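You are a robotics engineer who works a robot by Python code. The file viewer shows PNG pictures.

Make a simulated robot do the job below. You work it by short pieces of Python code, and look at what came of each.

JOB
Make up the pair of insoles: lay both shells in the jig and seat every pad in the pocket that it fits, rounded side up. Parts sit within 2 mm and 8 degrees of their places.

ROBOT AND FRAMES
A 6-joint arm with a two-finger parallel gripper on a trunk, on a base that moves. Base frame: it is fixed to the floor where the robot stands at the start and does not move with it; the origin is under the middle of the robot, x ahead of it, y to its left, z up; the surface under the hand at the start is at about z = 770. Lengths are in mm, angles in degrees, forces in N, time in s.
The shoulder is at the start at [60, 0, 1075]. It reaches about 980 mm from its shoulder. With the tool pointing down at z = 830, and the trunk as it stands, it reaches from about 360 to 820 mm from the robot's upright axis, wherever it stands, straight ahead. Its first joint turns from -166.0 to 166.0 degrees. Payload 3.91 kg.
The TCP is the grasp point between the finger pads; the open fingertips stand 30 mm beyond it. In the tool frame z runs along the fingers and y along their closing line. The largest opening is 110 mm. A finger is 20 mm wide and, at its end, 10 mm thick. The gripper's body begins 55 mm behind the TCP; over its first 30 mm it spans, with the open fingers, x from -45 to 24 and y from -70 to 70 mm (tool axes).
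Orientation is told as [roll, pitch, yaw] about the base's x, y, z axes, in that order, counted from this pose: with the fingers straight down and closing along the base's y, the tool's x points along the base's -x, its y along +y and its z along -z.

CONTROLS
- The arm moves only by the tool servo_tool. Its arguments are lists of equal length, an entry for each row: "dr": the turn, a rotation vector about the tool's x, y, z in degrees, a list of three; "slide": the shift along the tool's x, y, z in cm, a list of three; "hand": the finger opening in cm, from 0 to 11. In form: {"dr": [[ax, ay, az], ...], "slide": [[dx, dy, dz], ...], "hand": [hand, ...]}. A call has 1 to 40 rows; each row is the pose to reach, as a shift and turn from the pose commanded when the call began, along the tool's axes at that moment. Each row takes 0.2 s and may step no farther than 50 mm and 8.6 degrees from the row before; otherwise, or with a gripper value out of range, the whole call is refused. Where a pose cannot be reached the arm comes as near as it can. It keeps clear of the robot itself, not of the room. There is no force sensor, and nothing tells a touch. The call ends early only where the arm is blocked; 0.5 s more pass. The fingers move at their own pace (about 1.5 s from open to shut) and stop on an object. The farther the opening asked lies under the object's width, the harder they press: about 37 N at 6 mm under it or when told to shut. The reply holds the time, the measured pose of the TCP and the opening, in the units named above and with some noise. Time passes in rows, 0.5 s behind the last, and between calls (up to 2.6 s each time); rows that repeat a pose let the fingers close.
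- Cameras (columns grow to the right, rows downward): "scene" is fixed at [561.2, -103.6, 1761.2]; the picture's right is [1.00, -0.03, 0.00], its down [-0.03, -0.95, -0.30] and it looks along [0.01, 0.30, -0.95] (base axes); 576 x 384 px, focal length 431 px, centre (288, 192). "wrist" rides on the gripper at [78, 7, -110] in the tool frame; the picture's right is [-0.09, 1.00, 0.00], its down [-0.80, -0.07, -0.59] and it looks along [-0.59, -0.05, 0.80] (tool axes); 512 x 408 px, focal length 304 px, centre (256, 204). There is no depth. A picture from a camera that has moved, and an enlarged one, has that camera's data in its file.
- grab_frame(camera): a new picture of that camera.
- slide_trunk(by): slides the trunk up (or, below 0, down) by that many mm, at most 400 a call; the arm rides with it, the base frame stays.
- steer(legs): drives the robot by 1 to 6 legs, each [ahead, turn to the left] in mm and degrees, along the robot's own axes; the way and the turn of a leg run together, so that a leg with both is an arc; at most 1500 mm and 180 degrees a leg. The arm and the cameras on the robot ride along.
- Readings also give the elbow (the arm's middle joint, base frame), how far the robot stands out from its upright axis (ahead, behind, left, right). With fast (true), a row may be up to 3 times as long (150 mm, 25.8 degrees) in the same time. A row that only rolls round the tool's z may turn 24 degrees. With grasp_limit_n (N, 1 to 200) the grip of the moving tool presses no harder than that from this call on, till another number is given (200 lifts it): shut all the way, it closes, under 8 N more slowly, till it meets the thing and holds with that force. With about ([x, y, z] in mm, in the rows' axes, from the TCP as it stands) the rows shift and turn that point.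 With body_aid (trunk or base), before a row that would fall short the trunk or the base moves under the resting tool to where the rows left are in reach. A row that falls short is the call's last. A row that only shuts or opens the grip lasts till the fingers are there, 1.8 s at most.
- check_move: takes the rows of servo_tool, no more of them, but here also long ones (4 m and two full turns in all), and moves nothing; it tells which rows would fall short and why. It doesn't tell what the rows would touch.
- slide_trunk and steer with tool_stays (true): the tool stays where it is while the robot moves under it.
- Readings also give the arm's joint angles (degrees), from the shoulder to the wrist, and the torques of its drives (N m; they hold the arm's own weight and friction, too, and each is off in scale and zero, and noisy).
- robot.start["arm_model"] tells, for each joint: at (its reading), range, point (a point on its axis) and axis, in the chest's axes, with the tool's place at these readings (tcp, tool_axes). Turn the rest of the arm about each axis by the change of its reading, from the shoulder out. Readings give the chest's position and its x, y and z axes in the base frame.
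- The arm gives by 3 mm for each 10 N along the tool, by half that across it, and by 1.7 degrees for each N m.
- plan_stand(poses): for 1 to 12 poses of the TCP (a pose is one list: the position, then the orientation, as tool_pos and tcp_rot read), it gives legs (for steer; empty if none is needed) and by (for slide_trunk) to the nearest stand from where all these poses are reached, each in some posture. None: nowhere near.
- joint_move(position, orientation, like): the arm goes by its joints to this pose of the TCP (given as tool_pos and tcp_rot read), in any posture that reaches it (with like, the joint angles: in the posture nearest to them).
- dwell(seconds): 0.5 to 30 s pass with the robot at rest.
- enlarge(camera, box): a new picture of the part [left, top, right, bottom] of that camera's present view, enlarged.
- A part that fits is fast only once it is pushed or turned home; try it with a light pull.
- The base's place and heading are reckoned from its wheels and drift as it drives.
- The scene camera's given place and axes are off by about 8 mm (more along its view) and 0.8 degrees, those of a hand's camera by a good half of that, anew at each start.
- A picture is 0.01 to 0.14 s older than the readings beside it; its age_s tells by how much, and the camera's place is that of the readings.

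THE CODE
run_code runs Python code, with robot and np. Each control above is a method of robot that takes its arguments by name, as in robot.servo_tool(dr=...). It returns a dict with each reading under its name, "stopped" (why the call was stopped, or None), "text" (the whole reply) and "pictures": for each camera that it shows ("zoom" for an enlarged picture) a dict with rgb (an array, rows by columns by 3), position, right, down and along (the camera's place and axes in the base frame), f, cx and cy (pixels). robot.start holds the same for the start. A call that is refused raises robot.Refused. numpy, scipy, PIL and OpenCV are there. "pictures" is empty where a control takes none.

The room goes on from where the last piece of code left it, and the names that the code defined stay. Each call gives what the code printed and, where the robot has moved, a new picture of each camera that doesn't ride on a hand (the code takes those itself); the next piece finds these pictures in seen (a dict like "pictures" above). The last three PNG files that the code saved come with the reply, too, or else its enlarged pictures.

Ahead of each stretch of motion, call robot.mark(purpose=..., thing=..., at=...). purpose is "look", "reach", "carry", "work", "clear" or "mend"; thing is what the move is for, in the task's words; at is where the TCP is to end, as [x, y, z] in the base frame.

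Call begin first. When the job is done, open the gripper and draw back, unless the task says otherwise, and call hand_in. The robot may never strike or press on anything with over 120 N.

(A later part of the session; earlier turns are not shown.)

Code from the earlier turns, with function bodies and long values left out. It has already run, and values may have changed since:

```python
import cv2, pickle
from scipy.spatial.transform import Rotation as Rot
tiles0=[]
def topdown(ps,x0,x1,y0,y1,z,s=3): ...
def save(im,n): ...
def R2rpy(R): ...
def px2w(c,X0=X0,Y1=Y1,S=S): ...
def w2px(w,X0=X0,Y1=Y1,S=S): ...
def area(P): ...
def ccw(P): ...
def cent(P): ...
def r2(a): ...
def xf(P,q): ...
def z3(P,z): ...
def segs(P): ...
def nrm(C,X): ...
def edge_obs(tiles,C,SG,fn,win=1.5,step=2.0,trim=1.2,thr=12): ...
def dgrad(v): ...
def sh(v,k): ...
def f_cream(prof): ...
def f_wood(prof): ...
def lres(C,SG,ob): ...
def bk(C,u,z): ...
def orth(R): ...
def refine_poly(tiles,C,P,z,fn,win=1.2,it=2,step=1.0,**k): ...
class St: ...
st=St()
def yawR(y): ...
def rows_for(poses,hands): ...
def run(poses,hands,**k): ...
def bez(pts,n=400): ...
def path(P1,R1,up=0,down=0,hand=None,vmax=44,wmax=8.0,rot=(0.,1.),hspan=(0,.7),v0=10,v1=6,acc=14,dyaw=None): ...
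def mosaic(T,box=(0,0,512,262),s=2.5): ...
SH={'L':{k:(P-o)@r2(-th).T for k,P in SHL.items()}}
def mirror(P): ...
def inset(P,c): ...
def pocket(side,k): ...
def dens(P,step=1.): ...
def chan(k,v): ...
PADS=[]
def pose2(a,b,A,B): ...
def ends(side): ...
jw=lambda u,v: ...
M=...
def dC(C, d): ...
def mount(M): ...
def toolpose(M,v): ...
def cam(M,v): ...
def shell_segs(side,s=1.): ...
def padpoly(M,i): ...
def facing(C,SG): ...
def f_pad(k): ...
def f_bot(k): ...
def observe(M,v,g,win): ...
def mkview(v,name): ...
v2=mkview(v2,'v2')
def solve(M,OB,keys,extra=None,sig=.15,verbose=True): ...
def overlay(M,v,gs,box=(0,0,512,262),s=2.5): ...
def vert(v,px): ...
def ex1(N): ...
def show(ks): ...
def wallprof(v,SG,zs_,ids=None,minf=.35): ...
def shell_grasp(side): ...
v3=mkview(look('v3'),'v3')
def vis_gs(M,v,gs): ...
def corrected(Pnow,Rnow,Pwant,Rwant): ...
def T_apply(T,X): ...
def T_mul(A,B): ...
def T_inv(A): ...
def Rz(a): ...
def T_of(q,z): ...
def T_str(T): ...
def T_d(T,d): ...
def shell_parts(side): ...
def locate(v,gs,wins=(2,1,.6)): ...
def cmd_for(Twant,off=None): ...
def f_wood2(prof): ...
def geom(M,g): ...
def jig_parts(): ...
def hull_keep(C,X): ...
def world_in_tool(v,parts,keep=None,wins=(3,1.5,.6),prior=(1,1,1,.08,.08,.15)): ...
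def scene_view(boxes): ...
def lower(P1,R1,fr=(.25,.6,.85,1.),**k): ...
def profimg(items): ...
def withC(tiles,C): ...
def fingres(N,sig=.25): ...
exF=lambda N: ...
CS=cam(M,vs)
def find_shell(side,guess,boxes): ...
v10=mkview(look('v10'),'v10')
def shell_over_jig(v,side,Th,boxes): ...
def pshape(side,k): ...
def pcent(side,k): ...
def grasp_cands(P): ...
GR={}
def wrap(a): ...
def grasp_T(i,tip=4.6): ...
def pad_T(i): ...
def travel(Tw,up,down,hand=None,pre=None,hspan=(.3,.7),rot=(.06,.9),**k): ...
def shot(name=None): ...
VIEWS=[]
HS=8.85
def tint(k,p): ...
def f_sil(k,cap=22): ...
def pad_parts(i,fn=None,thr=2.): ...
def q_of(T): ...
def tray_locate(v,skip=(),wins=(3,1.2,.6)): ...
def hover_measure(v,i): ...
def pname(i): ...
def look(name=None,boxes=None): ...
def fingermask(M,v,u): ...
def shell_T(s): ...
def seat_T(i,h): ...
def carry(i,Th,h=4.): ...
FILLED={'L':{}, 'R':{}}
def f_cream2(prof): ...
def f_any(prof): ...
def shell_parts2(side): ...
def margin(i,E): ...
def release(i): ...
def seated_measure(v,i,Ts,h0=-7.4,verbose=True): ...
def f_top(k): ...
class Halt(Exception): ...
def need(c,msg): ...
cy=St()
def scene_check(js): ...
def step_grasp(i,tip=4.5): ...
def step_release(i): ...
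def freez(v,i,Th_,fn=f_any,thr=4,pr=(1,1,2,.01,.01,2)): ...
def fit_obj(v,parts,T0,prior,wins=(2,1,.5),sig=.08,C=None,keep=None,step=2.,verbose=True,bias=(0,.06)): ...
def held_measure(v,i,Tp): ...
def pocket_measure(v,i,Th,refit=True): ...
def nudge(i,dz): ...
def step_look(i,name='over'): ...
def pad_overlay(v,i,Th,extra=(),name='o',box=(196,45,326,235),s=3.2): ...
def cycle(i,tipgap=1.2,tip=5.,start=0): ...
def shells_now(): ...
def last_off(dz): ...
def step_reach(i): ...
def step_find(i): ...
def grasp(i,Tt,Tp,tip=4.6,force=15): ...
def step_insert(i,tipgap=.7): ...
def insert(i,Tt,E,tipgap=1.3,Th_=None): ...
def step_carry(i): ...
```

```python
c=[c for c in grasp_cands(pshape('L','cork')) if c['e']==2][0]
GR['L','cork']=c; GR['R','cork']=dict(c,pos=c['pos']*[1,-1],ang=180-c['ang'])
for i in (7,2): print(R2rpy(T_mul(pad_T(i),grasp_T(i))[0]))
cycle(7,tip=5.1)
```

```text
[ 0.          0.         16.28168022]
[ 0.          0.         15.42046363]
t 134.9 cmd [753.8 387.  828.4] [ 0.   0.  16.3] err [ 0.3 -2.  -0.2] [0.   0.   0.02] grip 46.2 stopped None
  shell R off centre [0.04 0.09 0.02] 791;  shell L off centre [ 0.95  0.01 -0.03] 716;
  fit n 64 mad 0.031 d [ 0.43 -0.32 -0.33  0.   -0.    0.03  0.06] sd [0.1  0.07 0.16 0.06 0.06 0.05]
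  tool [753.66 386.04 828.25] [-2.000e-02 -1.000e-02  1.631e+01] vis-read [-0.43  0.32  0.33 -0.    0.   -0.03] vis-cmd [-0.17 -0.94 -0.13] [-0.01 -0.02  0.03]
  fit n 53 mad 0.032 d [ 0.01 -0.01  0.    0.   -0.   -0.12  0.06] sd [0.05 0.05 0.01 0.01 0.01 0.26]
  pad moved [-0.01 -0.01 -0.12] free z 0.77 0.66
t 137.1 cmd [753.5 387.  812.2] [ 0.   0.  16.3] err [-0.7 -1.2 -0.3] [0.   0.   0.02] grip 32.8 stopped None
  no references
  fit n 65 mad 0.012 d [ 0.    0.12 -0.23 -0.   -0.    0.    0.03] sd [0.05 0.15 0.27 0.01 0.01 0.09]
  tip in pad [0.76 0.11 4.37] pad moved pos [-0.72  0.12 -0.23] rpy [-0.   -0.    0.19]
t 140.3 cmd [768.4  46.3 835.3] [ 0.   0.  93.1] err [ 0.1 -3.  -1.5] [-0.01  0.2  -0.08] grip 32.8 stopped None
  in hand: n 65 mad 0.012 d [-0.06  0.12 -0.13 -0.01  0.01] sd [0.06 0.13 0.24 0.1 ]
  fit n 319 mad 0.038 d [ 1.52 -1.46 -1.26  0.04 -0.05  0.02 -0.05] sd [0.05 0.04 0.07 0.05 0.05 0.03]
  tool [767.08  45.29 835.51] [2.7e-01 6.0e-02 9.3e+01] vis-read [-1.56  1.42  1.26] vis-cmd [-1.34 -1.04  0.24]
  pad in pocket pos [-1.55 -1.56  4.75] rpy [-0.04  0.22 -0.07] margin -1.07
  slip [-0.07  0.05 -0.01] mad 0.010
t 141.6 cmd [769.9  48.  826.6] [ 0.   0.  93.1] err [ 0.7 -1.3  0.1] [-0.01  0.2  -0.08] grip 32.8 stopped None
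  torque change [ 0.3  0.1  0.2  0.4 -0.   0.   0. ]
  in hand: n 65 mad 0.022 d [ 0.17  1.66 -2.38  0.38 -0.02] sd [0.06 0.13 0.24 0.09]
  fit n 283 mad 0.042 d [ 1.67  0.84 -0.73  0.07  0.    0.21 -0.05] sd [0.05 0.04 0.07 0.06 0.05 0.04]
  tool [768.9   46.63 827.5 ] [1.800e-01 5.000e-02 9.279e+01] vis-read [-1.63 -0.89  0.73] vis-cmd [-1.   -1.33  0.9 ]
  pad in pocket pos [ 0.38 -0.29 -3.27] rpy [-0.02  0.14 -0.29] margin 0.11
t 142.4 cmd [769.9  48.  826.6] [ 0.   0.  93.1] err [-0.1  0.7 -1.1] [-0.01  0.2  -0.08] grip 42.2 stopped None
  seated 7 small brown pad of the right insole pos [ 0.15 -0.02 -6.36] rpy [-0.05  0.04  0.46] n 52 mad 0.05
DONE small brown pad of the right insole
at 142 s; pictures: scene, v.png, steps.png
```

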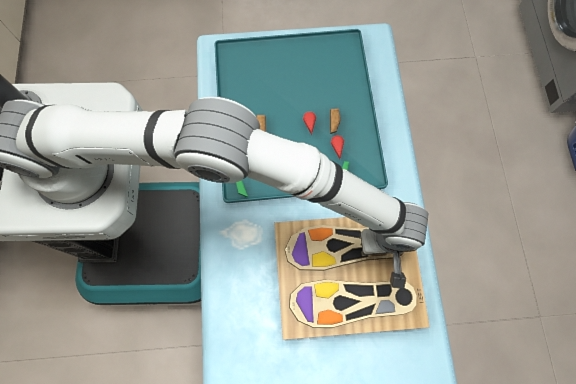

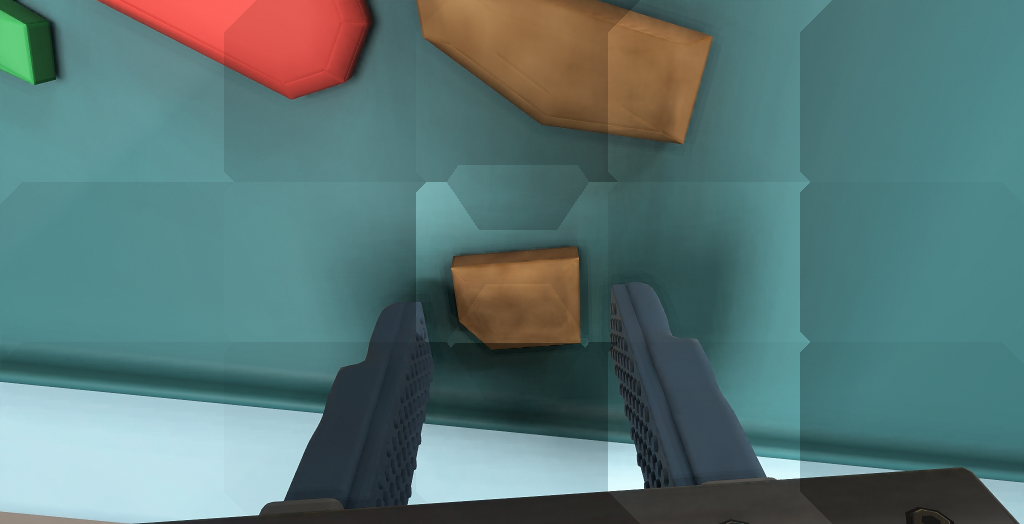

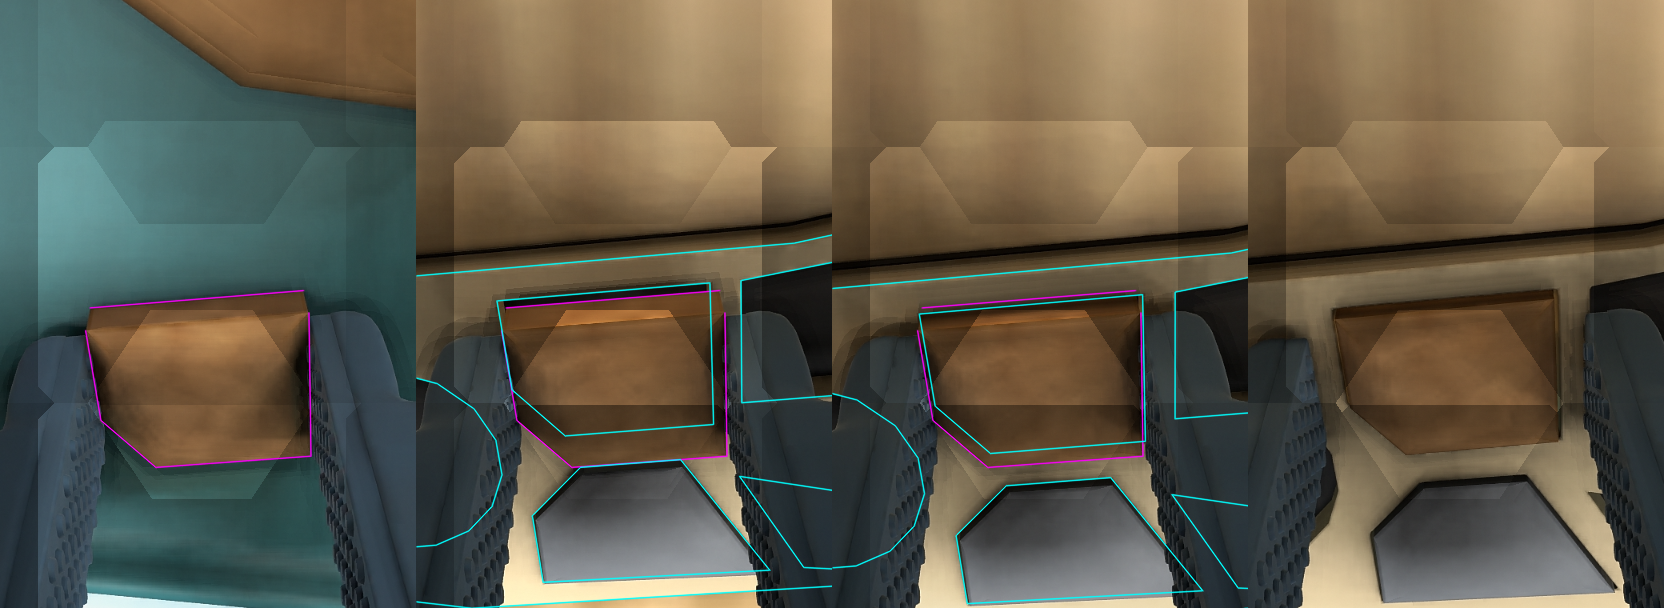

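```python
def step_release(i):
    p=PADS[i]; r=release(i); cy.v=v=shot(); FILLED[p['side']][p['k']]=i
    o=np.r_[pcent(p['side'],p['k']),0]; parts=[(a[0]-o,)+a[1:] for a in shell_parts2(p['side'])]
    Ts=T_mul(fit_obj(v,parts,T_mul(cy.Ts,(np.eye(3),o)),[1.5,1.5,1.5,.1,.1,.5],wins=(1.5,.5),verbose=False),(np.eye(3),-o))
    T,E=seated_measure(v,i,Ts,verbose=False); pad_overlay(v,i,T,extra=[T_apply(Ts,shell_parts(p['side'])[0][0])],name='seated'); v['seat']=(i,Ts)
    need(E[1][2]<-5.9,'may sit high')
cycle(2,tip=5.2)
```

```text
t 145.8 cmd [446.1 367.  828.5] [ 0.   0.  15.4] err [-1.9 -2.1  0.8] [-0.12  0.07 -0.12] grip 46.4 stopped None
  shell R off centre [0.35 0.35 0.16] 764;  shell L off centre [ 0.95  0.01 -0.02] 716;
  fit n 99 mad 0.044 d [-0.06 -0.61 -0.56 -0.01 -0.    0.02  0.09] sd [0.1  0.07 0.16 0.06 0.06 0.04]
  tool [445.06 365.62 829.41] [-0.14  0.09 15.35] vis-read [ 0.06  0.61  0.56  0.01  0.   -0.02] vis-cmd [-1.01 -1.36  0.87] [-0.15  0.05 -0.07]
  fit n 53 mad 0.044 d [-0.01 -0.    0.    0.   -0.    0.04  0.07] sd [0.05 0.05 0.01 0.01 0.01 0.26]
  pad moved [-0.01  0.01  0.04] free z 0.92 0.67
t 148.0 cmd [446.3 367.3 811.6] [ 0.   0.  15.4] err [-1.4 -1.9 -0.4] [-0.12  0.07 -0.02] grip 33.2 stopped None
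  fit n 36 mad 0.073 d [ 0.02 -0.15 -1.51  0.    0.    0.01  0.07] sd [0.23 0.17 0.28 0.06 0.06 0.08]
  tool [445.05 366.23 812.42] [-0.13  0.15 15.43] vis-read [-0.02  0.15  1.51 -0.   -0.   -0.01] vis-cmd [-1.22 -1.07  0.82] [-0.17  0.11  0.01]
  fit n 67 mad 0.016 d [-0.2  -0.74  1.35  0.   -0.   -0.17  0.04] sd [0.05 0.15 0.27 0.01 0.01 0.09]
  tip in pad [0.82 0.25 3.9 ] pad moved pos [-0.46 -0.41  1.35] rpy [ 0.   -0.   -0.03]
t 151.6 cmd [774.5 -42.2 833.8] [ 0.   0.  92.4] err [-0.3 -0.5 -0.3] [-0.2  -0.01 -0.12] grip 33.2 stopped None
  in hand: n 67 mad 0.012 d [ 0.05  0.14 -0.17 -0.07  0.01] sd [0.05 0.12 0.23 0.1 ]
  fit n 472 mad 0.032 d [ 0.78 -0.52 -0.81  0.03 -0.03 -0.04 -0.07] sd [0.03 0.02 0.06 0.05 0.04 0.02]
  tool [773.58 -42.23 834.72] [-0.    0.32 92.38] vis-read [-0.78  0.5   0.81] vis-cmd [-0.96 -0.04  0.91]
  pad in pocket pos [-0.11 -0.39  4.42] rpy [-0.16  0.13 -0.04] margin 0.11
  slip [ 0.04  0.05 -0.08] mad 0.012
t 152.7 cmd [774.6 -41.8 826.3] [ 0.   0.  92.4] err [-1.4 -0.2 -0.4] [-0.2  -0.01 -0.12] grip 33.2 stopped None
  torque change [ 0.3  0.9 -0.1  0.   0.1  0.1 -0.1]
  in hand: n 66 mad 0.025 d [ 0.55 -0.15  0.27 -0.03  0.02] sd [0.05 0.13 0.23 0.11]
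  fit n 453 mad 0.030 d [ 0.41  0.22 -1.73  0.06 -0.03  0.12 -0.07] sd [0.03 0.02 0.05 0.05 0.04 0.02]
  tool [773.35 -41.76 827.55] [4.000e-02 3.200e-01 9.225e+01] vis-read [-0.39 -0.21  1.73] vis-cmd [-1.29  0.03  1.22]
  pad in pocket pos [-0.35  0.09 -2.75] rpy [-0.17  0.17 -0.17] margin 0.12
t 153.5 cmd [774.6 -41.8 826.3] [ 0.   0.  92.4] err [-1.3 -0.2 -0.5] [-0.2  -0.01 -0.12] grip 42.1 stopped None
  seated 2 small brown pad of the left insole pos [-0.25  0.1  -6.64] rpy [-0.03 -0.05 -0.09] n 47 mad 0.02
DONE small brown pad of the left insole
at 154 s; pictures: scene, v.png, steps.png
```

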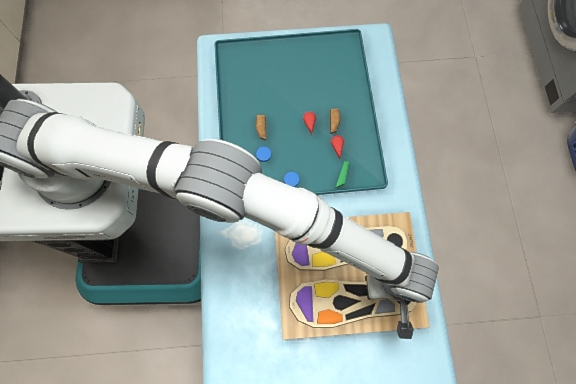

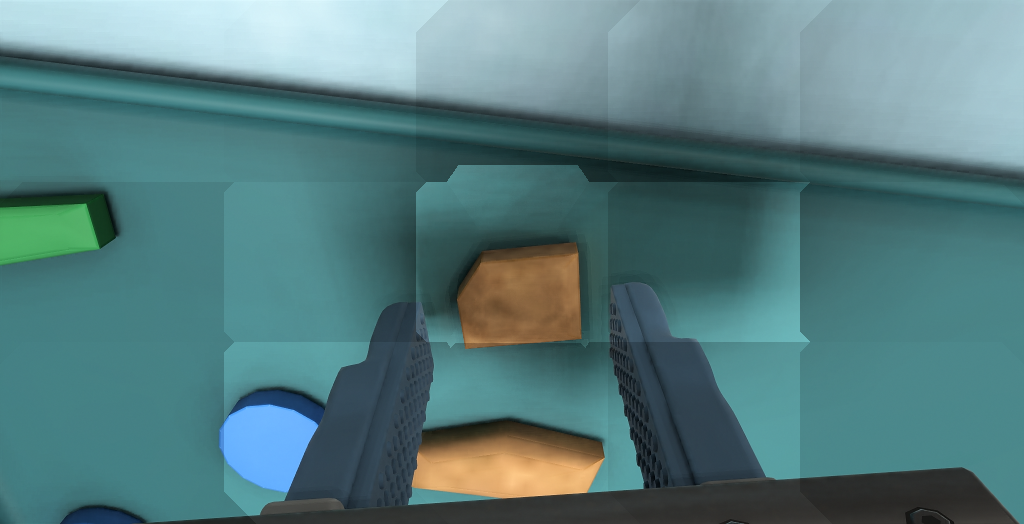

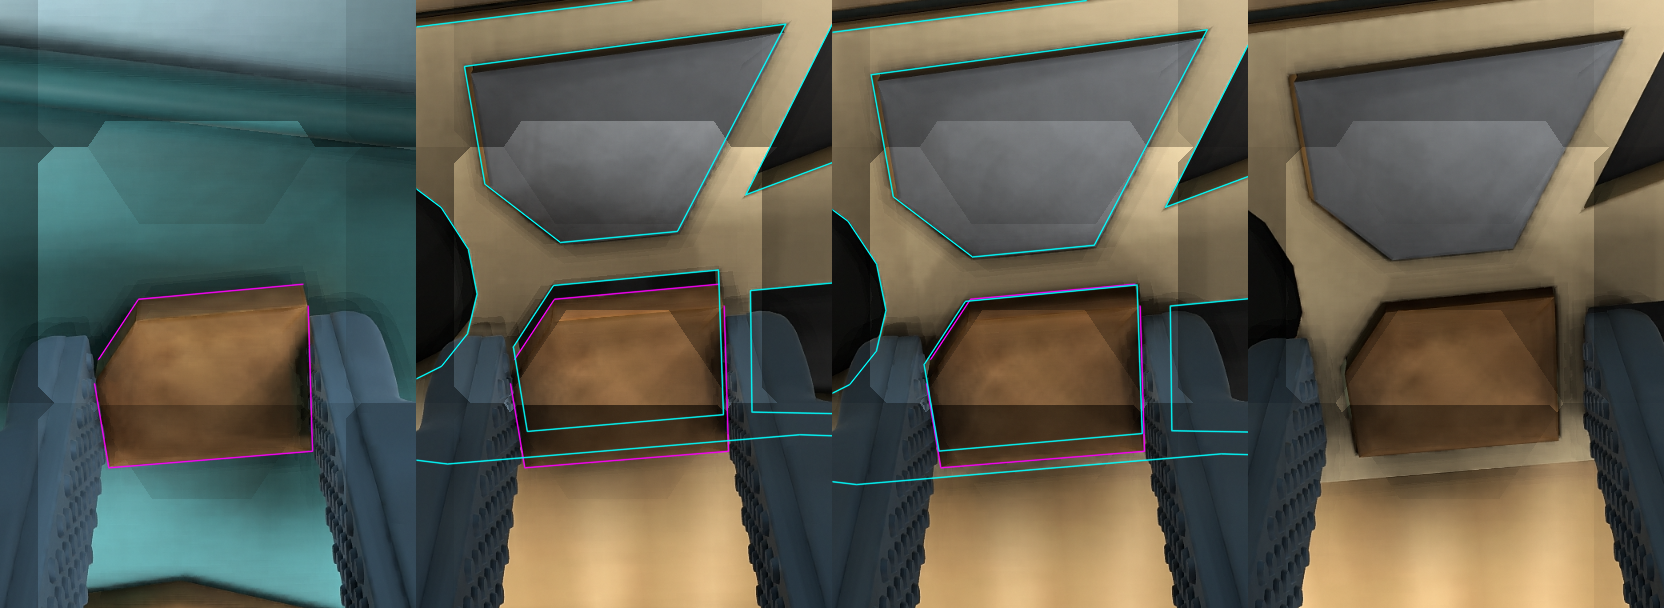

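```python
print(M['p8'],M['p14'])
M['p8'][2]-=67.5; PADS[8]['side']='R'; M['p14'][2]-=90; PADS[14]['side']='L'
GR['L','blue']['w']=GR['R','blue']['w']=36.3
cycle(8,tip=5.2)
```

```text
[511.42745349 297.05416523 128.3525733 ] [578.05461417 228.3816395  106.00239207]
t 156.7 cmd [512.5 297.  828.3] [ 0.   0.  60.9] err [-1.3  0.2 -1.3] [ 0.1   0.17 -0.05] grip 48.0 stopped None
  shell R off centre [0.35 0.35 0.16] 764;  shell L off centre [0.65 0.66 0.03] 685;
  fit n 96 mad 0.058 d [ 0.72  0.06 -0.46 -0.02 -0.02  0.11  0.1 ] sd [0.08 0.09 0.14 0.06 0.06 0.05]
  tool [510.75 297.48 827.68] [1.800e-01 1.000e-02 6.074e+01] vis-read [-0.72 -0.06  0.46  0.02  0.02 -0.11] vis-cmd [-1.71  0.45 -0.63] [ 0.08  0.16 -0.11]
  fit n 48 mad 0.070 d [-0.03 -0.01  0.   -0.    0.    0.13  0.07] sd [0.05 0.06 0.01 0.01 0.01 1.02]
  pad moved [-0.01 -0.03  0.13] free z 0.77 0.56
t 158.7 cmd [513.1 296.6 812.6] [ 0.   0.  60.9] err [-0.6 -1.7  0. ] [ 0.15  0.26 -0.05] grip 36.8 stopped None
  fit n 48 mad 0.043 d [-0.1  -0.12  1.02 -0.01 -0.   -0.    0.02] sd [0.34 0.13 0.43 0.06 0.06 0.1 ]
  tool [513.24 295.46 811.72] [ 2.500e-01 -1.000e-02  6.074e+01] vis-read [ 0.1   0.12 -1.02  0.01  0.    0.  ] vis-cmd [ 0.11 -1.11 -0.86] [ 0.13  0.22 -0.11]
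  fit n 67 mad 0.035 d [ 0.16 -0.02 -0.3  -0.    0.    0.07  0.03] sd [0.11 0.02 0.2  0.01 0.01 0.45]
  tip in pad [-0.36 -0.02  4.85] pad moved pos [-0.12 -2.2  -0.3 ] rpy [-0.    0.    0.14]
t 161.7 cmd [808.3  66.6 835.8] [0.  0.  2.6] err [ 0.3 -1.3 -0.8] [-0.1   0.1  -0.07] grip 36.3 stopped None
  in hand: n 68 mad 0.039 d [ 0.13  0.   -0.41  0.05  0.01] sd [0.09 0.02 0.17 0.44]
  fit n 153 mad 0.036 d [ 0.7   0.35 -0.4  -0.02  0.    0.07 -0.07] sd [0.04 0.05 0.13 0.07 0.06 0.06]
  tool [807.97  65.43 835.7 ] [-0.13  0.09  2.43] vis-read [-0.68 -0.4   0.4 ] vis-cmd [-0.33 -1.16 -0.06]
  pad in pocket pos [-0.53 -1.36  4.45] rpy [-0.38  0.1  -0.14] margin -0.96
  slip [-0.1   0.01 -0.04] mad 0.041
t 163.0 cmd [808.7  68.  826.7] [0.  0.  2.6] err [ 0.3 -0.4  1. ] [-0.1   0.1  -0.07] grip 36.3 stopped None
  torque change [-0.3 -0.3 -0.  -0.2  0.2 -0.1  0. ]
  in hand: n 68 mad 0.035 d [ 0.2  -0.06 -0.5   0.17  0.01] sd [0.1  0.02 0.18 0.49]
  fit n 151 mad 0.028 d [ 1.38  0.81 -0.45 -0.01 -0.    0.09 -0.07] sd [0.04 0.06 0.11 0.07 0.06 0.06]
  tool [808.53  67.   828.21] [-0.08  0.08  2.43] vis-read [-1.33 -0.88  0.45] vis-cmd [-0.22 -0.98  1.49]
  pad in pocket pos [ 0.12  0.2  -3.04] rpy [-0.34  0.09 -0.14] margin 0.26
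t 163.5 cmd [808.7  68.  826.7] [0.  0.  2.6] err [ 0.6 -0.3  0.7] [-0.1   0.1  -0.07] grip 44.5 stopped None
  seated 8 blue pad of the right insole pos [ 0.02  0.07 -6.6 ] rpy [-0.04  0.07 -0.06] n 42 mad 0.07
DONE blue pad of the right insole
at 164 s; pictures: scene, v.png, steps.png
```

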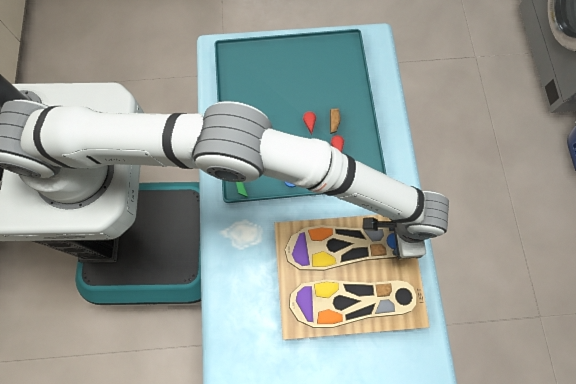

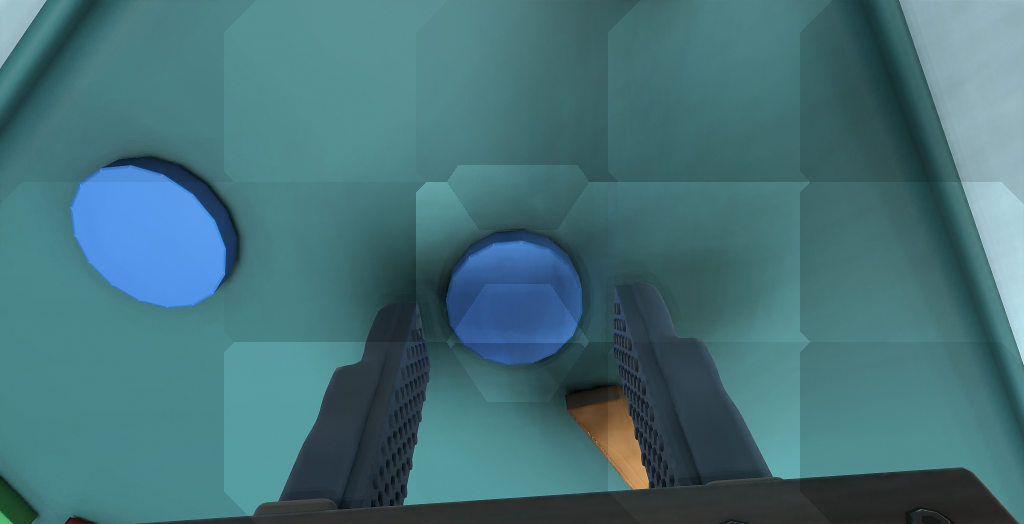

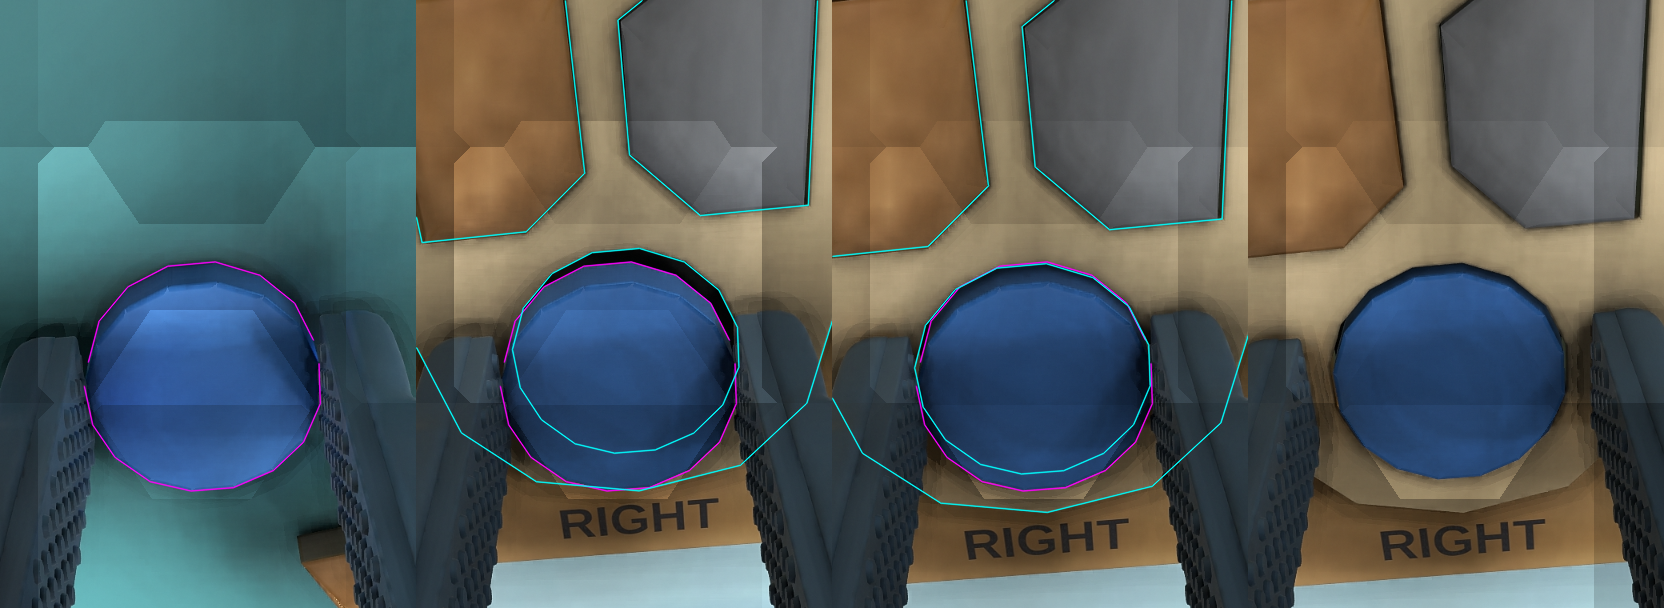

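```python
G=T_apply(shell_T('L'),np.r_[pcent('L','blue'),0])
print(robot.check_move(**rows_for([(G+[0,0,70],yawR(2.7)),(G+[0,0,31],yawR(2.7))],[44,44]))['text'])
GR['L','blue']['w']=GR['R','blue']['w']=37.
```

```text
every row is in reach
at 164 s; pictures: scene
```

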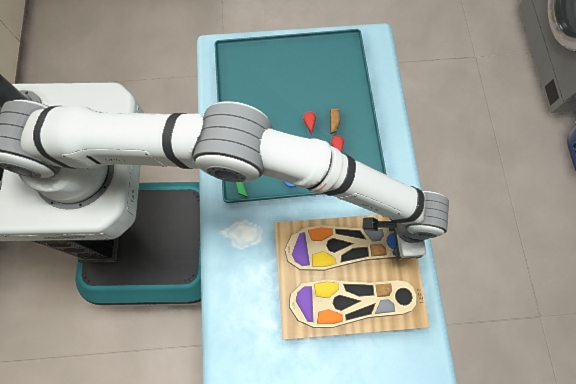

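```python
M['p14'][2]+=45
cycle(14,tip=5.2)
```

```text
t 166.2 cmd [578.2 229.2 828.1] [ 0.  0. 61.] err [-2.2 -0.7 -0.8] [-0.35  0.19 -0.  ] grip 48.6 stopped None
  shell R off centre [0.51 0.44 0.2 ] 734;  shell L off centre [0.65 0.66 0.04] 685;
  fit n 71 mad 0.078 d [-0.42 -0.75 -0.53  0.    0.02  0.    0.11] sd [0.09 0.11 0.22 0.06 0.06 0.05]
  tool [576.9  229.37 827.53] [-1.000e-02  3.400e-01  6.099e+01] vis-read [ 0.42  0.75  0.53 -0.   -0.02 -0.  ] vis-cmd [-1.33  0.2  -0.6 ] [-0.3   0.16 -0.02]
  fit n 47 mad 0.073 d [-0.   -0.02  0.   -0.   -0.   -0.34  0.09] sd [0.05 0.06 0.01 0.01 0.01 1.04]
  pad moved [ 0.01 -0.01 -0.34] free z 1.01 0.56
t 168.4 cmd [579.4 228.2 812.6] [ 0.  0. 61.] err [-0.7  0.2 -1.7] [-0.35  0.19 -0.  ] grip 36.5 stopped None
  fit n 21 mad 0.023 d [-0.58 -0.56 -0.72 -0.    0.01 -0.    0.01] sd [0.7  0.28 0.71 0.06 0.06 0.1 ]
  tool [579.15 228.78 812.26] [-2.000e-02  3.500e-01  6.099e+01] vis-read [ 0.58  0.56  0.72  0.   -0.01  0.  ] vis-cmd [-0.25  0.61 -0.3 ] [-0.32  0.15 -0.01]
  fit n 57 mad 0.023 d [-0.57  0.03  1.05 -0.    0.   -0.36  0.04] sd [0.11 0.02 0.2  0.01 0.01 0.47]
  tip in pad [ 0.41 -0.05  4.04] pad moved pos [ 0.29 -0.71  1.05] rpy [-0.   -0.    0.12]
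t 171.6 cmd [815.6 -58.  834.6] [0. 0. 3.] err [ 0.1 -1.4 -0.8] [-0.19 -0.11 -0.17] grip 36.5 stopped None
  in hand: n 66 mad 0.036 d [ 0.06 -0.01 -0.27 -0.22  0.01] sd [0.09 0.02 0.17 0.44]
  fit n 144 mad 0.038 d [ 0.5  -0.02 -0.64 -0.01  0.    0.06 -0.08] sd [0.04 0.05 0.14 0.07 0.07 0.06]
  tool [815.47 -58.46 834.16] [-0.24 -0.02  2.77] vis-read [-0.5  -0.01  0.63] vis-cmd [-0.1  -0.44 -0.47]
  pad in pocket pos [ 0.02 -1.58  3.71] rpy [-0.22 -0.38 -0.2 ] margin -1.09
  slip [-0.08 -0.   -0.18] mad 0.032
t 172.9 cmd [815.5 -56.4 826.9] [0. 0. 3.] err [-1.1 -0.8  0.3] [-0.2  -0.01 -0.17] grip 36.5 stopped None
  torque change [ 0.   0.1 -0.1 -1.   0.   0.1  0. ]
  in hand: n 66 mad 0.071 d [ 0.78 -0.1  -1.26 -0.13  0.  ] sd [0.11 0.03 0.19 0.54]
  fit n 149 mad 0.029 d [-0.44 -0.76 -0.35 -0.01 -0.01 -0.04 -0.08] sd [0.04 0.06 0.11 0.07 0.06 0.06]
  tool [814.72 -56.94 828.03] [-0.21 -0.    2.84] vis-read [0.41 0.78 0.35] vis-cmd [-0.76 -0.5   1.14]
  pad in pocket pos [-0.67 -0.01 -2.42] rpy [-0.19 -0.36 -0.13] margin -0.17
t 173.6 cmd [815.5 -56.4 826.9] [0. 0. 3.] err [-0.9 -0.9  0.1] [-0.2  -0.01 -0.17] grip 45.5 stopped None
  seated 14 blue pad of the left insole pos [-0.19 -0.3  -7.02] rpy [ 0.02 -0.   -0.08] n 42 mad 0.05
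DONE blue pad of the left insole
at 174 s; pictures: scene, v.png, steps.png
```

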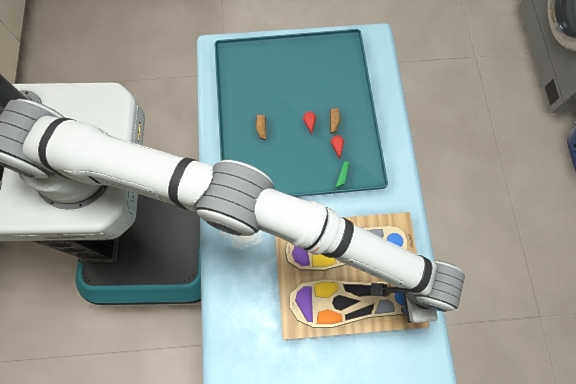

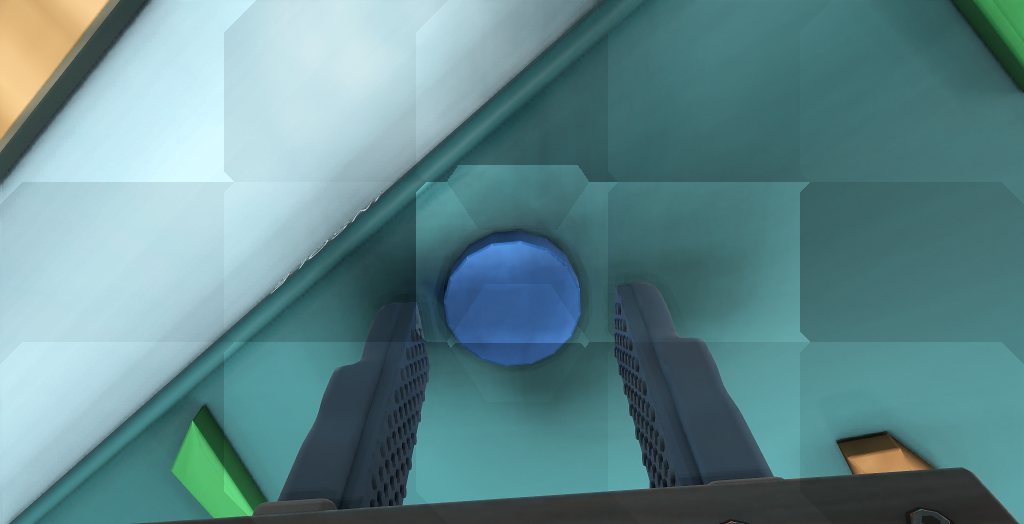

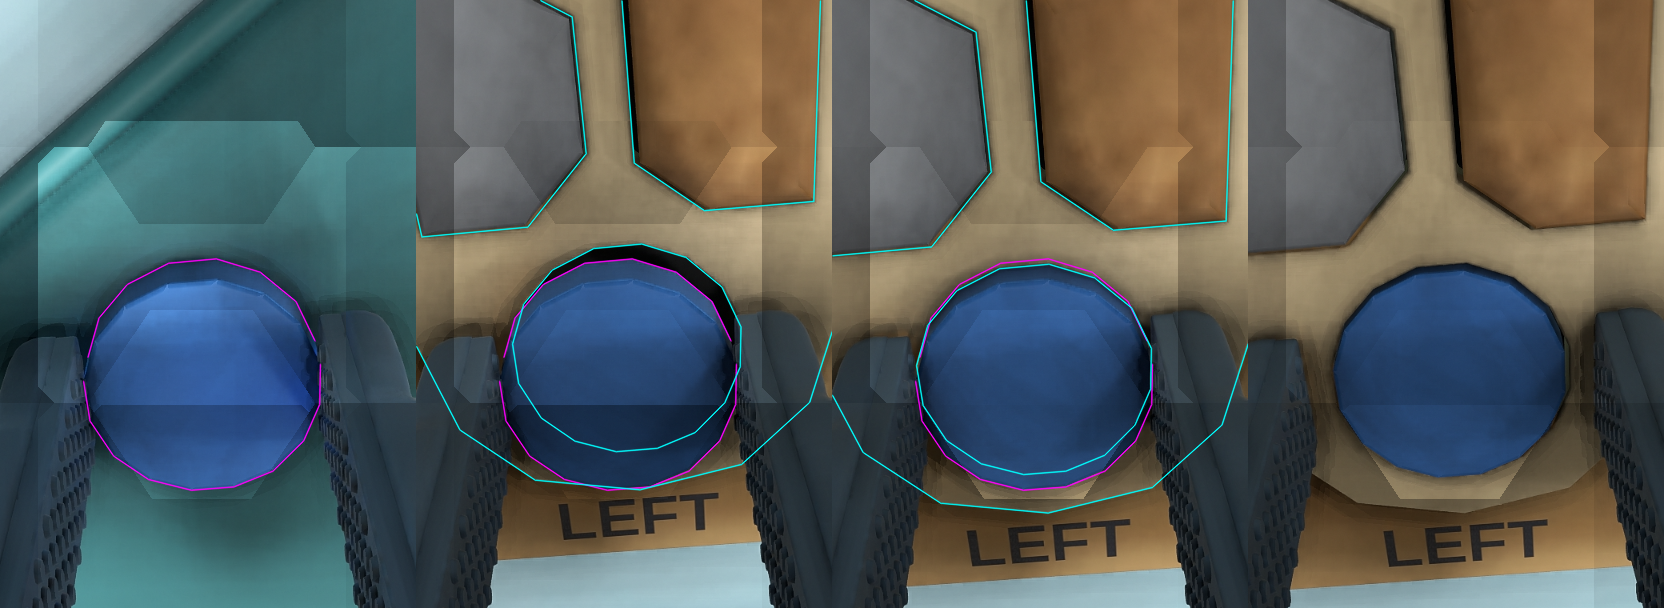

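```python
def foot(i,T,w0,w1):
    Tg=T_mul(T,grasp_T(i)); return [T_apply(Tg,np.array([[-10,s*w0/2,30],[10,s*w0/2,30],[10,s*(w1/2+10),30],[-10,s*(w1/2+10),30.]]))[:,:2] for s in(-1,1)]
im=topdown(withC(tiles0,CS),400,800,160,440,785,3)
for i in (12,16,3,6,5,10):
    p=PADS[i];w=GR[p['side'],p['k']]['w']
    for Q in foot(i,pad_T(i),w+12,w+12): cv2.polylines(im,[w2px(Q,400,440,3).astype(np.int32)],True,(255,255,255),1,cv2.LINE_AA)
save(im,'ft')
im=np.full((600,1400,3),255,np.uint8); tp=lambda P:(np.asarray(P)*[5,-5]+[680,300]).astype(np.int32)
for k,P in SH['L'].items(): cv2.polylines(im,[tp(P*M['s'][0])],True,(0,0,0),1,cv2.LINE_AA)
for i,col in ((12,(0,160,0)),(6,(170,100,30)),(10,(255,0,0))):
    w=GR['L',PADS[i]['k']]['w']
    for Q in foot(i,seat_T(i,0),w,w+8): cv2.polylines(im,[tp(Q)],True,col,2,cv2.LINE_AA)
save(im,'fs'); print([(i,PADS[i]['side']) for i in (12,16,3,6,5,10)])
```

```text
[(12, 'L'), (16, 'R'), (3, 'R'), (6, 'L'), (5, 'L'), (10, 'L')]
at 174 s; pictures: ft.png, fs.png
```

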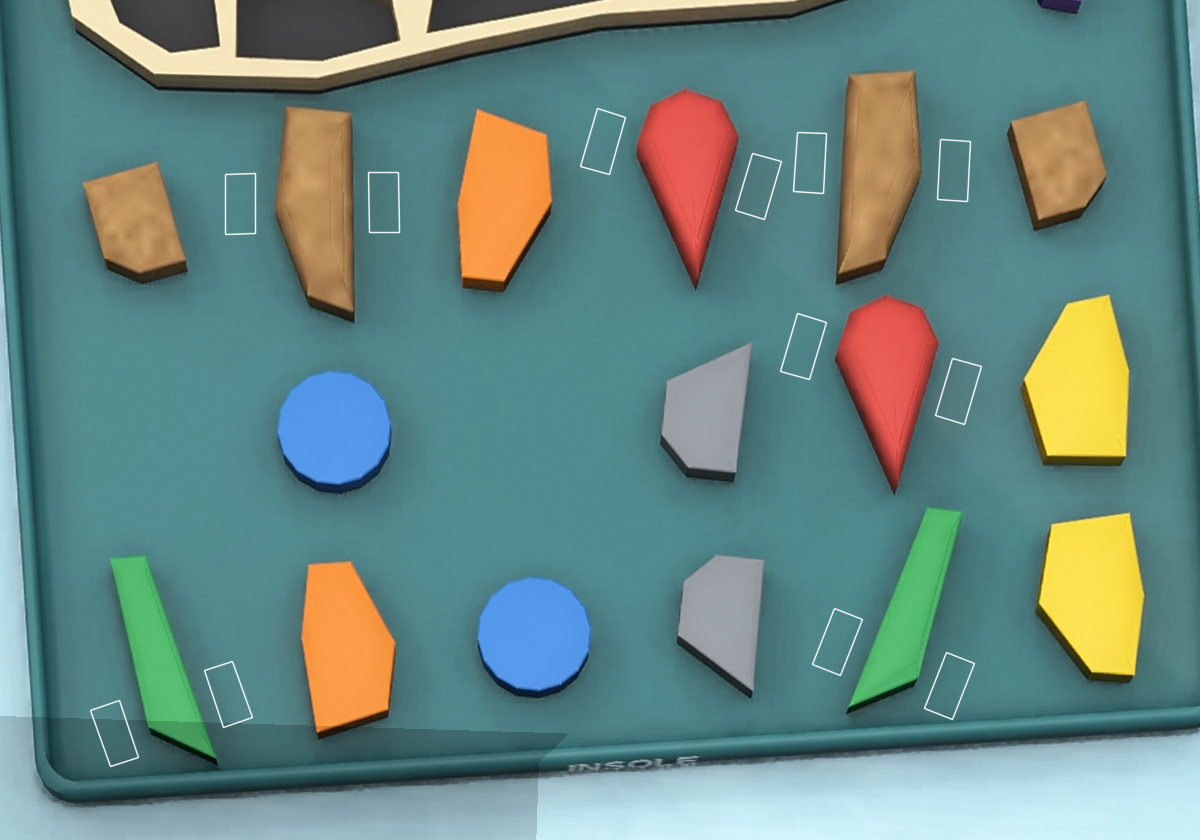

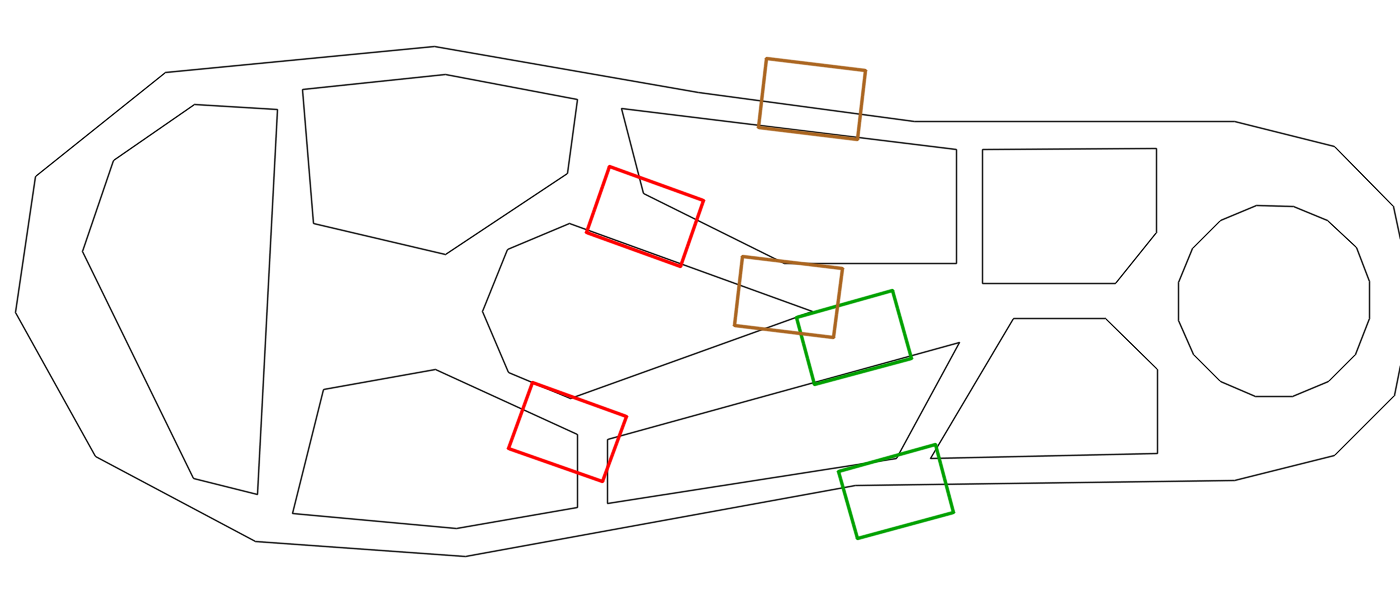

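```python
def pad_views(i,views,half=(42,24),s=7):
    out=[]
    for v_ in views:
        C=cam(M,v_); T=T_of(Q0[i],M['zt'][0]); xs=(np.arange(2*half[0]*s)+.5)/s-half[0]; ys=half[1]-(np.arange(2*half[1]*s)+.5)/s
        X,Y=np.meshgrid(xs,ys); W=T_apply(T,np.stack([X,Y,np.full_like(X,HS)],-1)); u,_=nrm(C,W); im=np.zeros(X.shape+(3,),np.uint8);best=np.zeros(X.shape)
        for t in v_['tiles']:
            h,w=t['rgb'].shape[:2];x=(u[...,0]*t['f']+t['cx']).astype(np.float32);y=(u[...,1]*t['f']+t['cy']).astype(np.float32);sc=np.minimum(np.minimum(x,w-x),np.minimum(y,h-y));m=sc>best
            if m.any(): im[m]=cv2.remap(t['rgb'],x-.5,y-.5,cv2.INTER_CUBIC)[m];best[m]=sc[m]
        g_=im.astype(np.float32); im=np.clip(g_+4*(g_-cv2.GaussianBlur(g_,(0,0),3)),0,255).astype(np.uint8)
        c=T_apply(T_inv(T),C[1]); cv2.putText(im,'%s tan %.2f %.2f'%(v_['name'],-c[0]/(c[2]-HS),-c[1]/(c[2]-HS)),(5,15),0,.5,(255,255,255)); out.append(im)
    return out
Q0={i:M['p%d'%i] for i in range(18)}
def seen_in(i):
    o=[]
    for v_ in [v2,v3,v10]+VIEWS:
        u,d=nrm(cam(M,v_),z3(xf(pshape(PADS[i]['side'],PADS[i]['k']),Q0[i]),786)); q=u*303.85+[256,204]
        if v_['Pm'][1]>180 and (d>20).all() and (q>0).all() and (q[:,0]<512).all() and fingermask(M,v_,u).sum()<=1: o.append(v_)
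    return o
for i in (5,10,3,6,16,12): print(i,[v_['name'] for v_ in seen_in(i)])
rows=[np.hstack((pad_views(i,seen_in(i)[:3])+[np.zeros((336,588,3),np.uint8)]*3)[:3]) for i in (5,6,16)]
save(np.vstack(rows),'dome')
```

```text
5 ['v2', 'v50', 'v51']
10 ['v14', 'v15']
3 []
6 []
16 []
12 []
at 174 s; pictures: dome.png
```

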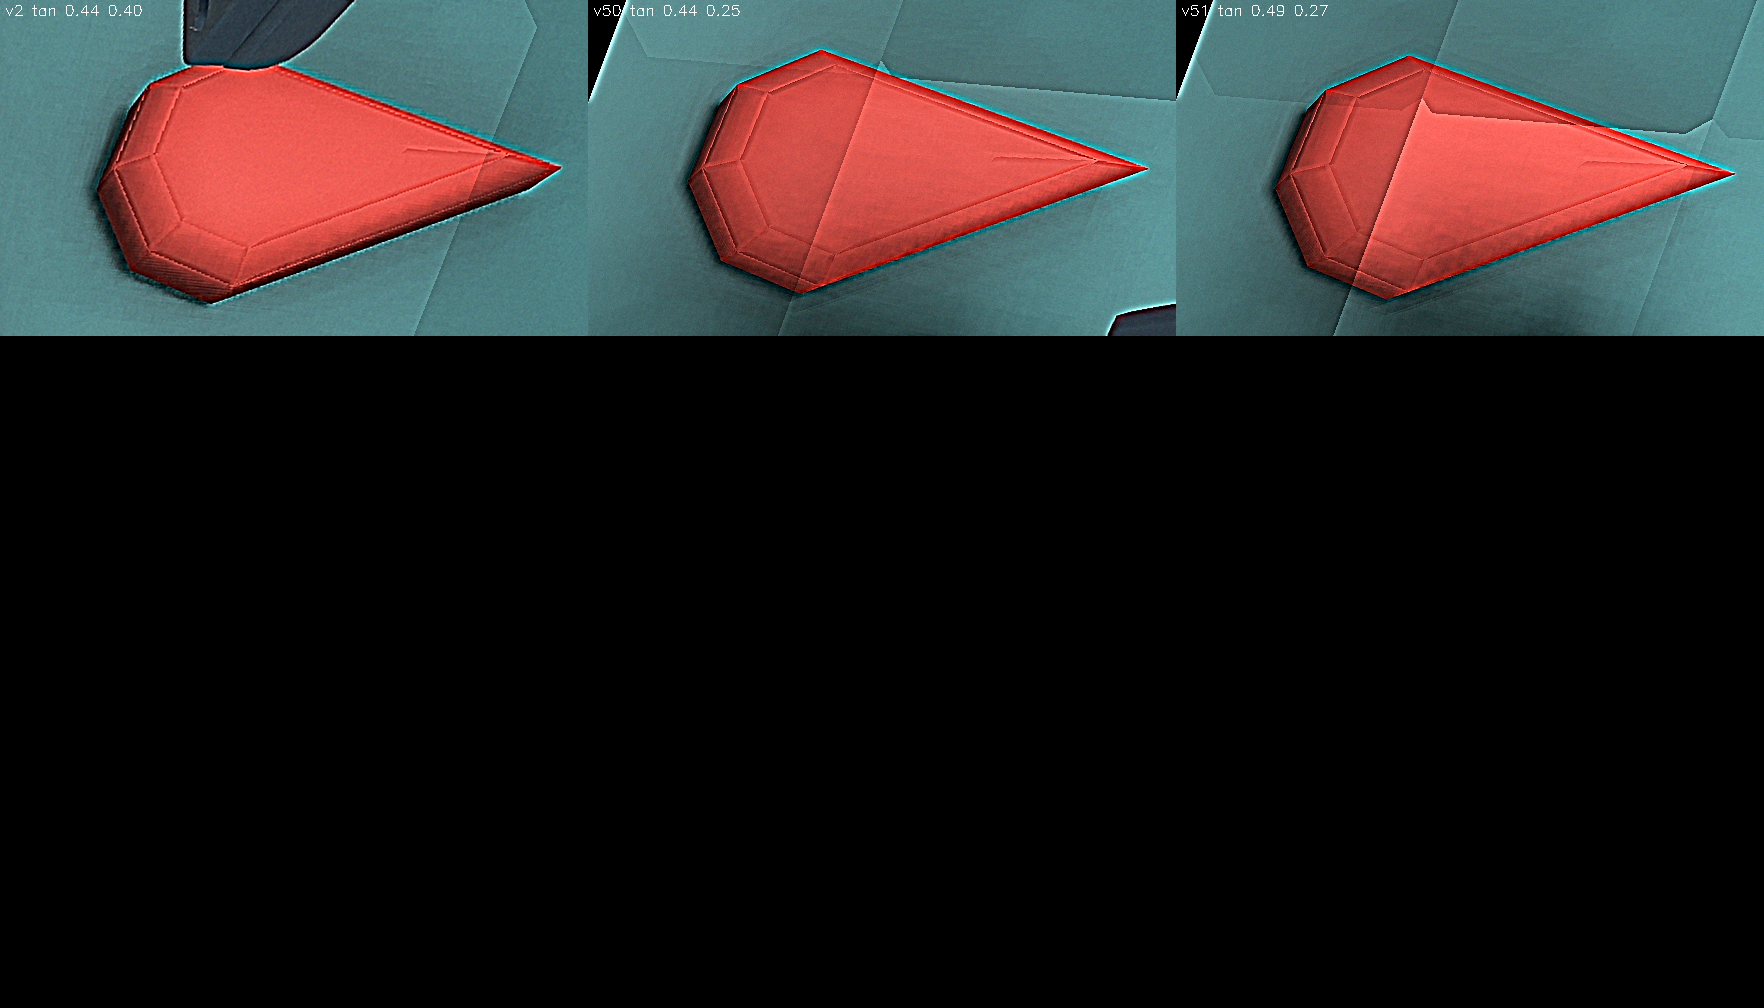

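```python
def shift_grasp(k,c,ds):
    t=np.array([np.cos(np.radians(c['ang'])),np.sin(np.radians(c['ang']))]); c=dict(c,pos=c['pos']+t*ds)
    GR['L',k]=c; GR['R',k]=dict(c,pos=c['pos']*[1,-1],ang=-c['ang'])
shift_grasp('green',GR['L','green'],-2.5)
shift_grasp('red',[c for c in grasp_cands(pshape('L','red')) if c['e']==1][0],-5)
cycle(16,tip=5.2)
```

```text
t 177.7 cmd [699.6 221.1 828.4] [   0.     0.  -111.5] err [-1.  -0.5  0. ] [-0.13 -0.06  0.15] grip 30.5 stopped None
  shell R off centre [0.51 0.44 0.2 ] 734;  shell L off centre [-0.32  0.54 -0.03] 655;
  fit n 80 mad 0.031 d [-0.09  1.03 -0.44  0.   -0.   -0.04  0.03] sd [0.09 0.15 0.42 0.06 0.06 0.07]
  tool [698.47 220.6  829.29] [ 1.1000e-01 -1.0000e-01 -1.1141e+02] vis-read [ 0.09 -1.03  0.44 -0.    0.    0.04] vis-cmd [-1.12 -0.52  0.92] [-0.13 -0.07  0.14]
  fit n 80 mad 0.030 d [ 0.   -0.    0.    0.    0.   -0.03  0.03] sd [0.07 0.04 0.01 0.01 0.01 0.08]
  pad moved [-0.   -0.   -0.03] free z 0.04 0.47
t 179.9 cmd [700.1 221.2 811.6] [   0.     0.  -111.5] err [ 0.  -0.6  0.1] [-0.09  0.04  0.15] grip 16.9 stopped None
  no references
  fit n 103 mad 0.020 d [-0.44  0.1   1.28 -0.   -0.   -0.27  0.05] sd [0.05 0.02 0.16 0.01 0.01 0.05]
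  tip in pad [16.37 -2.84  3.51] pad moved pos [-0.39  0.96  1.28] rpy [-0.   -0.    0.48]
t 183.6 cmd [725.4  85.3 833.6] [  0.    0.  -12.7] err [ 1.  -1.5 -0.9] [-0.05  0.22 -0.03] grip 16.9 stopped None
  in hand: n 113 mad 0.011 d [-0.03  0.05  0.   -0.06  0.01] sd [0.05 0.02 0.13 0.04]
  fit n 252 mad 0.029 d [ 0.87 -0.29 -1.16 -0.02  0.    0.11 -0.05] sd [0.05 0.04 0.11 0.06 0.06 0.05]
  tool [725.12  84.44 833.83] [ -0.02   0.23 -12.77] vis-read [-0.89  0.2   1.16] vis-cmd [-0.25 -0.83  0.18]
  pad in pocket pos [-0.43 -1.42  4.02] rpy [ 0.03  0.34 -0.1 ] margin -1.05
  slip [-0.02  0.05 -0.06] mad 0.010
t 185.0 cmd [725.7  86.7 826.5] [  0.    0.  -12.7] err [ 0.5 -0.9 -0.1] [-0.05  0.22 -0.03] grip 16.9 stopped None
  torque change [-0.   0.7  0.1 -0.4  0.1 -0.  -0. ]
  in hand: n 115 mad 0.037 d [-0.47  0.28  0.61 -0.13  0.03] sd [0.05 0.02 0.15 0.05]
  fit n 227 mad 0.029 d [ 0.51 -0.43 -0.71 -0.04  0.01 -0.1  -0.05] sd [0.05 0.05 0.11 0.06 0.06 0.06]
  tool [725.38  86.34 827.42] [ -0.02   0.17 -12.64] vis-read [-0.53  0.42  0.72] vis-cmd [-0.35 -0.37  0.89]
  pad in pocket pos [-0.04  0.42 -2.41] rpy [0.01 0.28 0.03] margin 0.09
t 185.8 cmd [725.7  86.7 826.5] [  0.    0.  -12.7] err [ 0.7 -0.3  0.5] [-0.05  0.22 -0.03] grip 26.2 stopped None
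  seated 16 green pad of the right insole pos [ 0.04 -0.49 -6.34] rpy [0.1  0.09 0.28] n 52 mad 0.10
DONE green pad of the right insole
at 186 s; pictures: scene, v.png, steps.png
```

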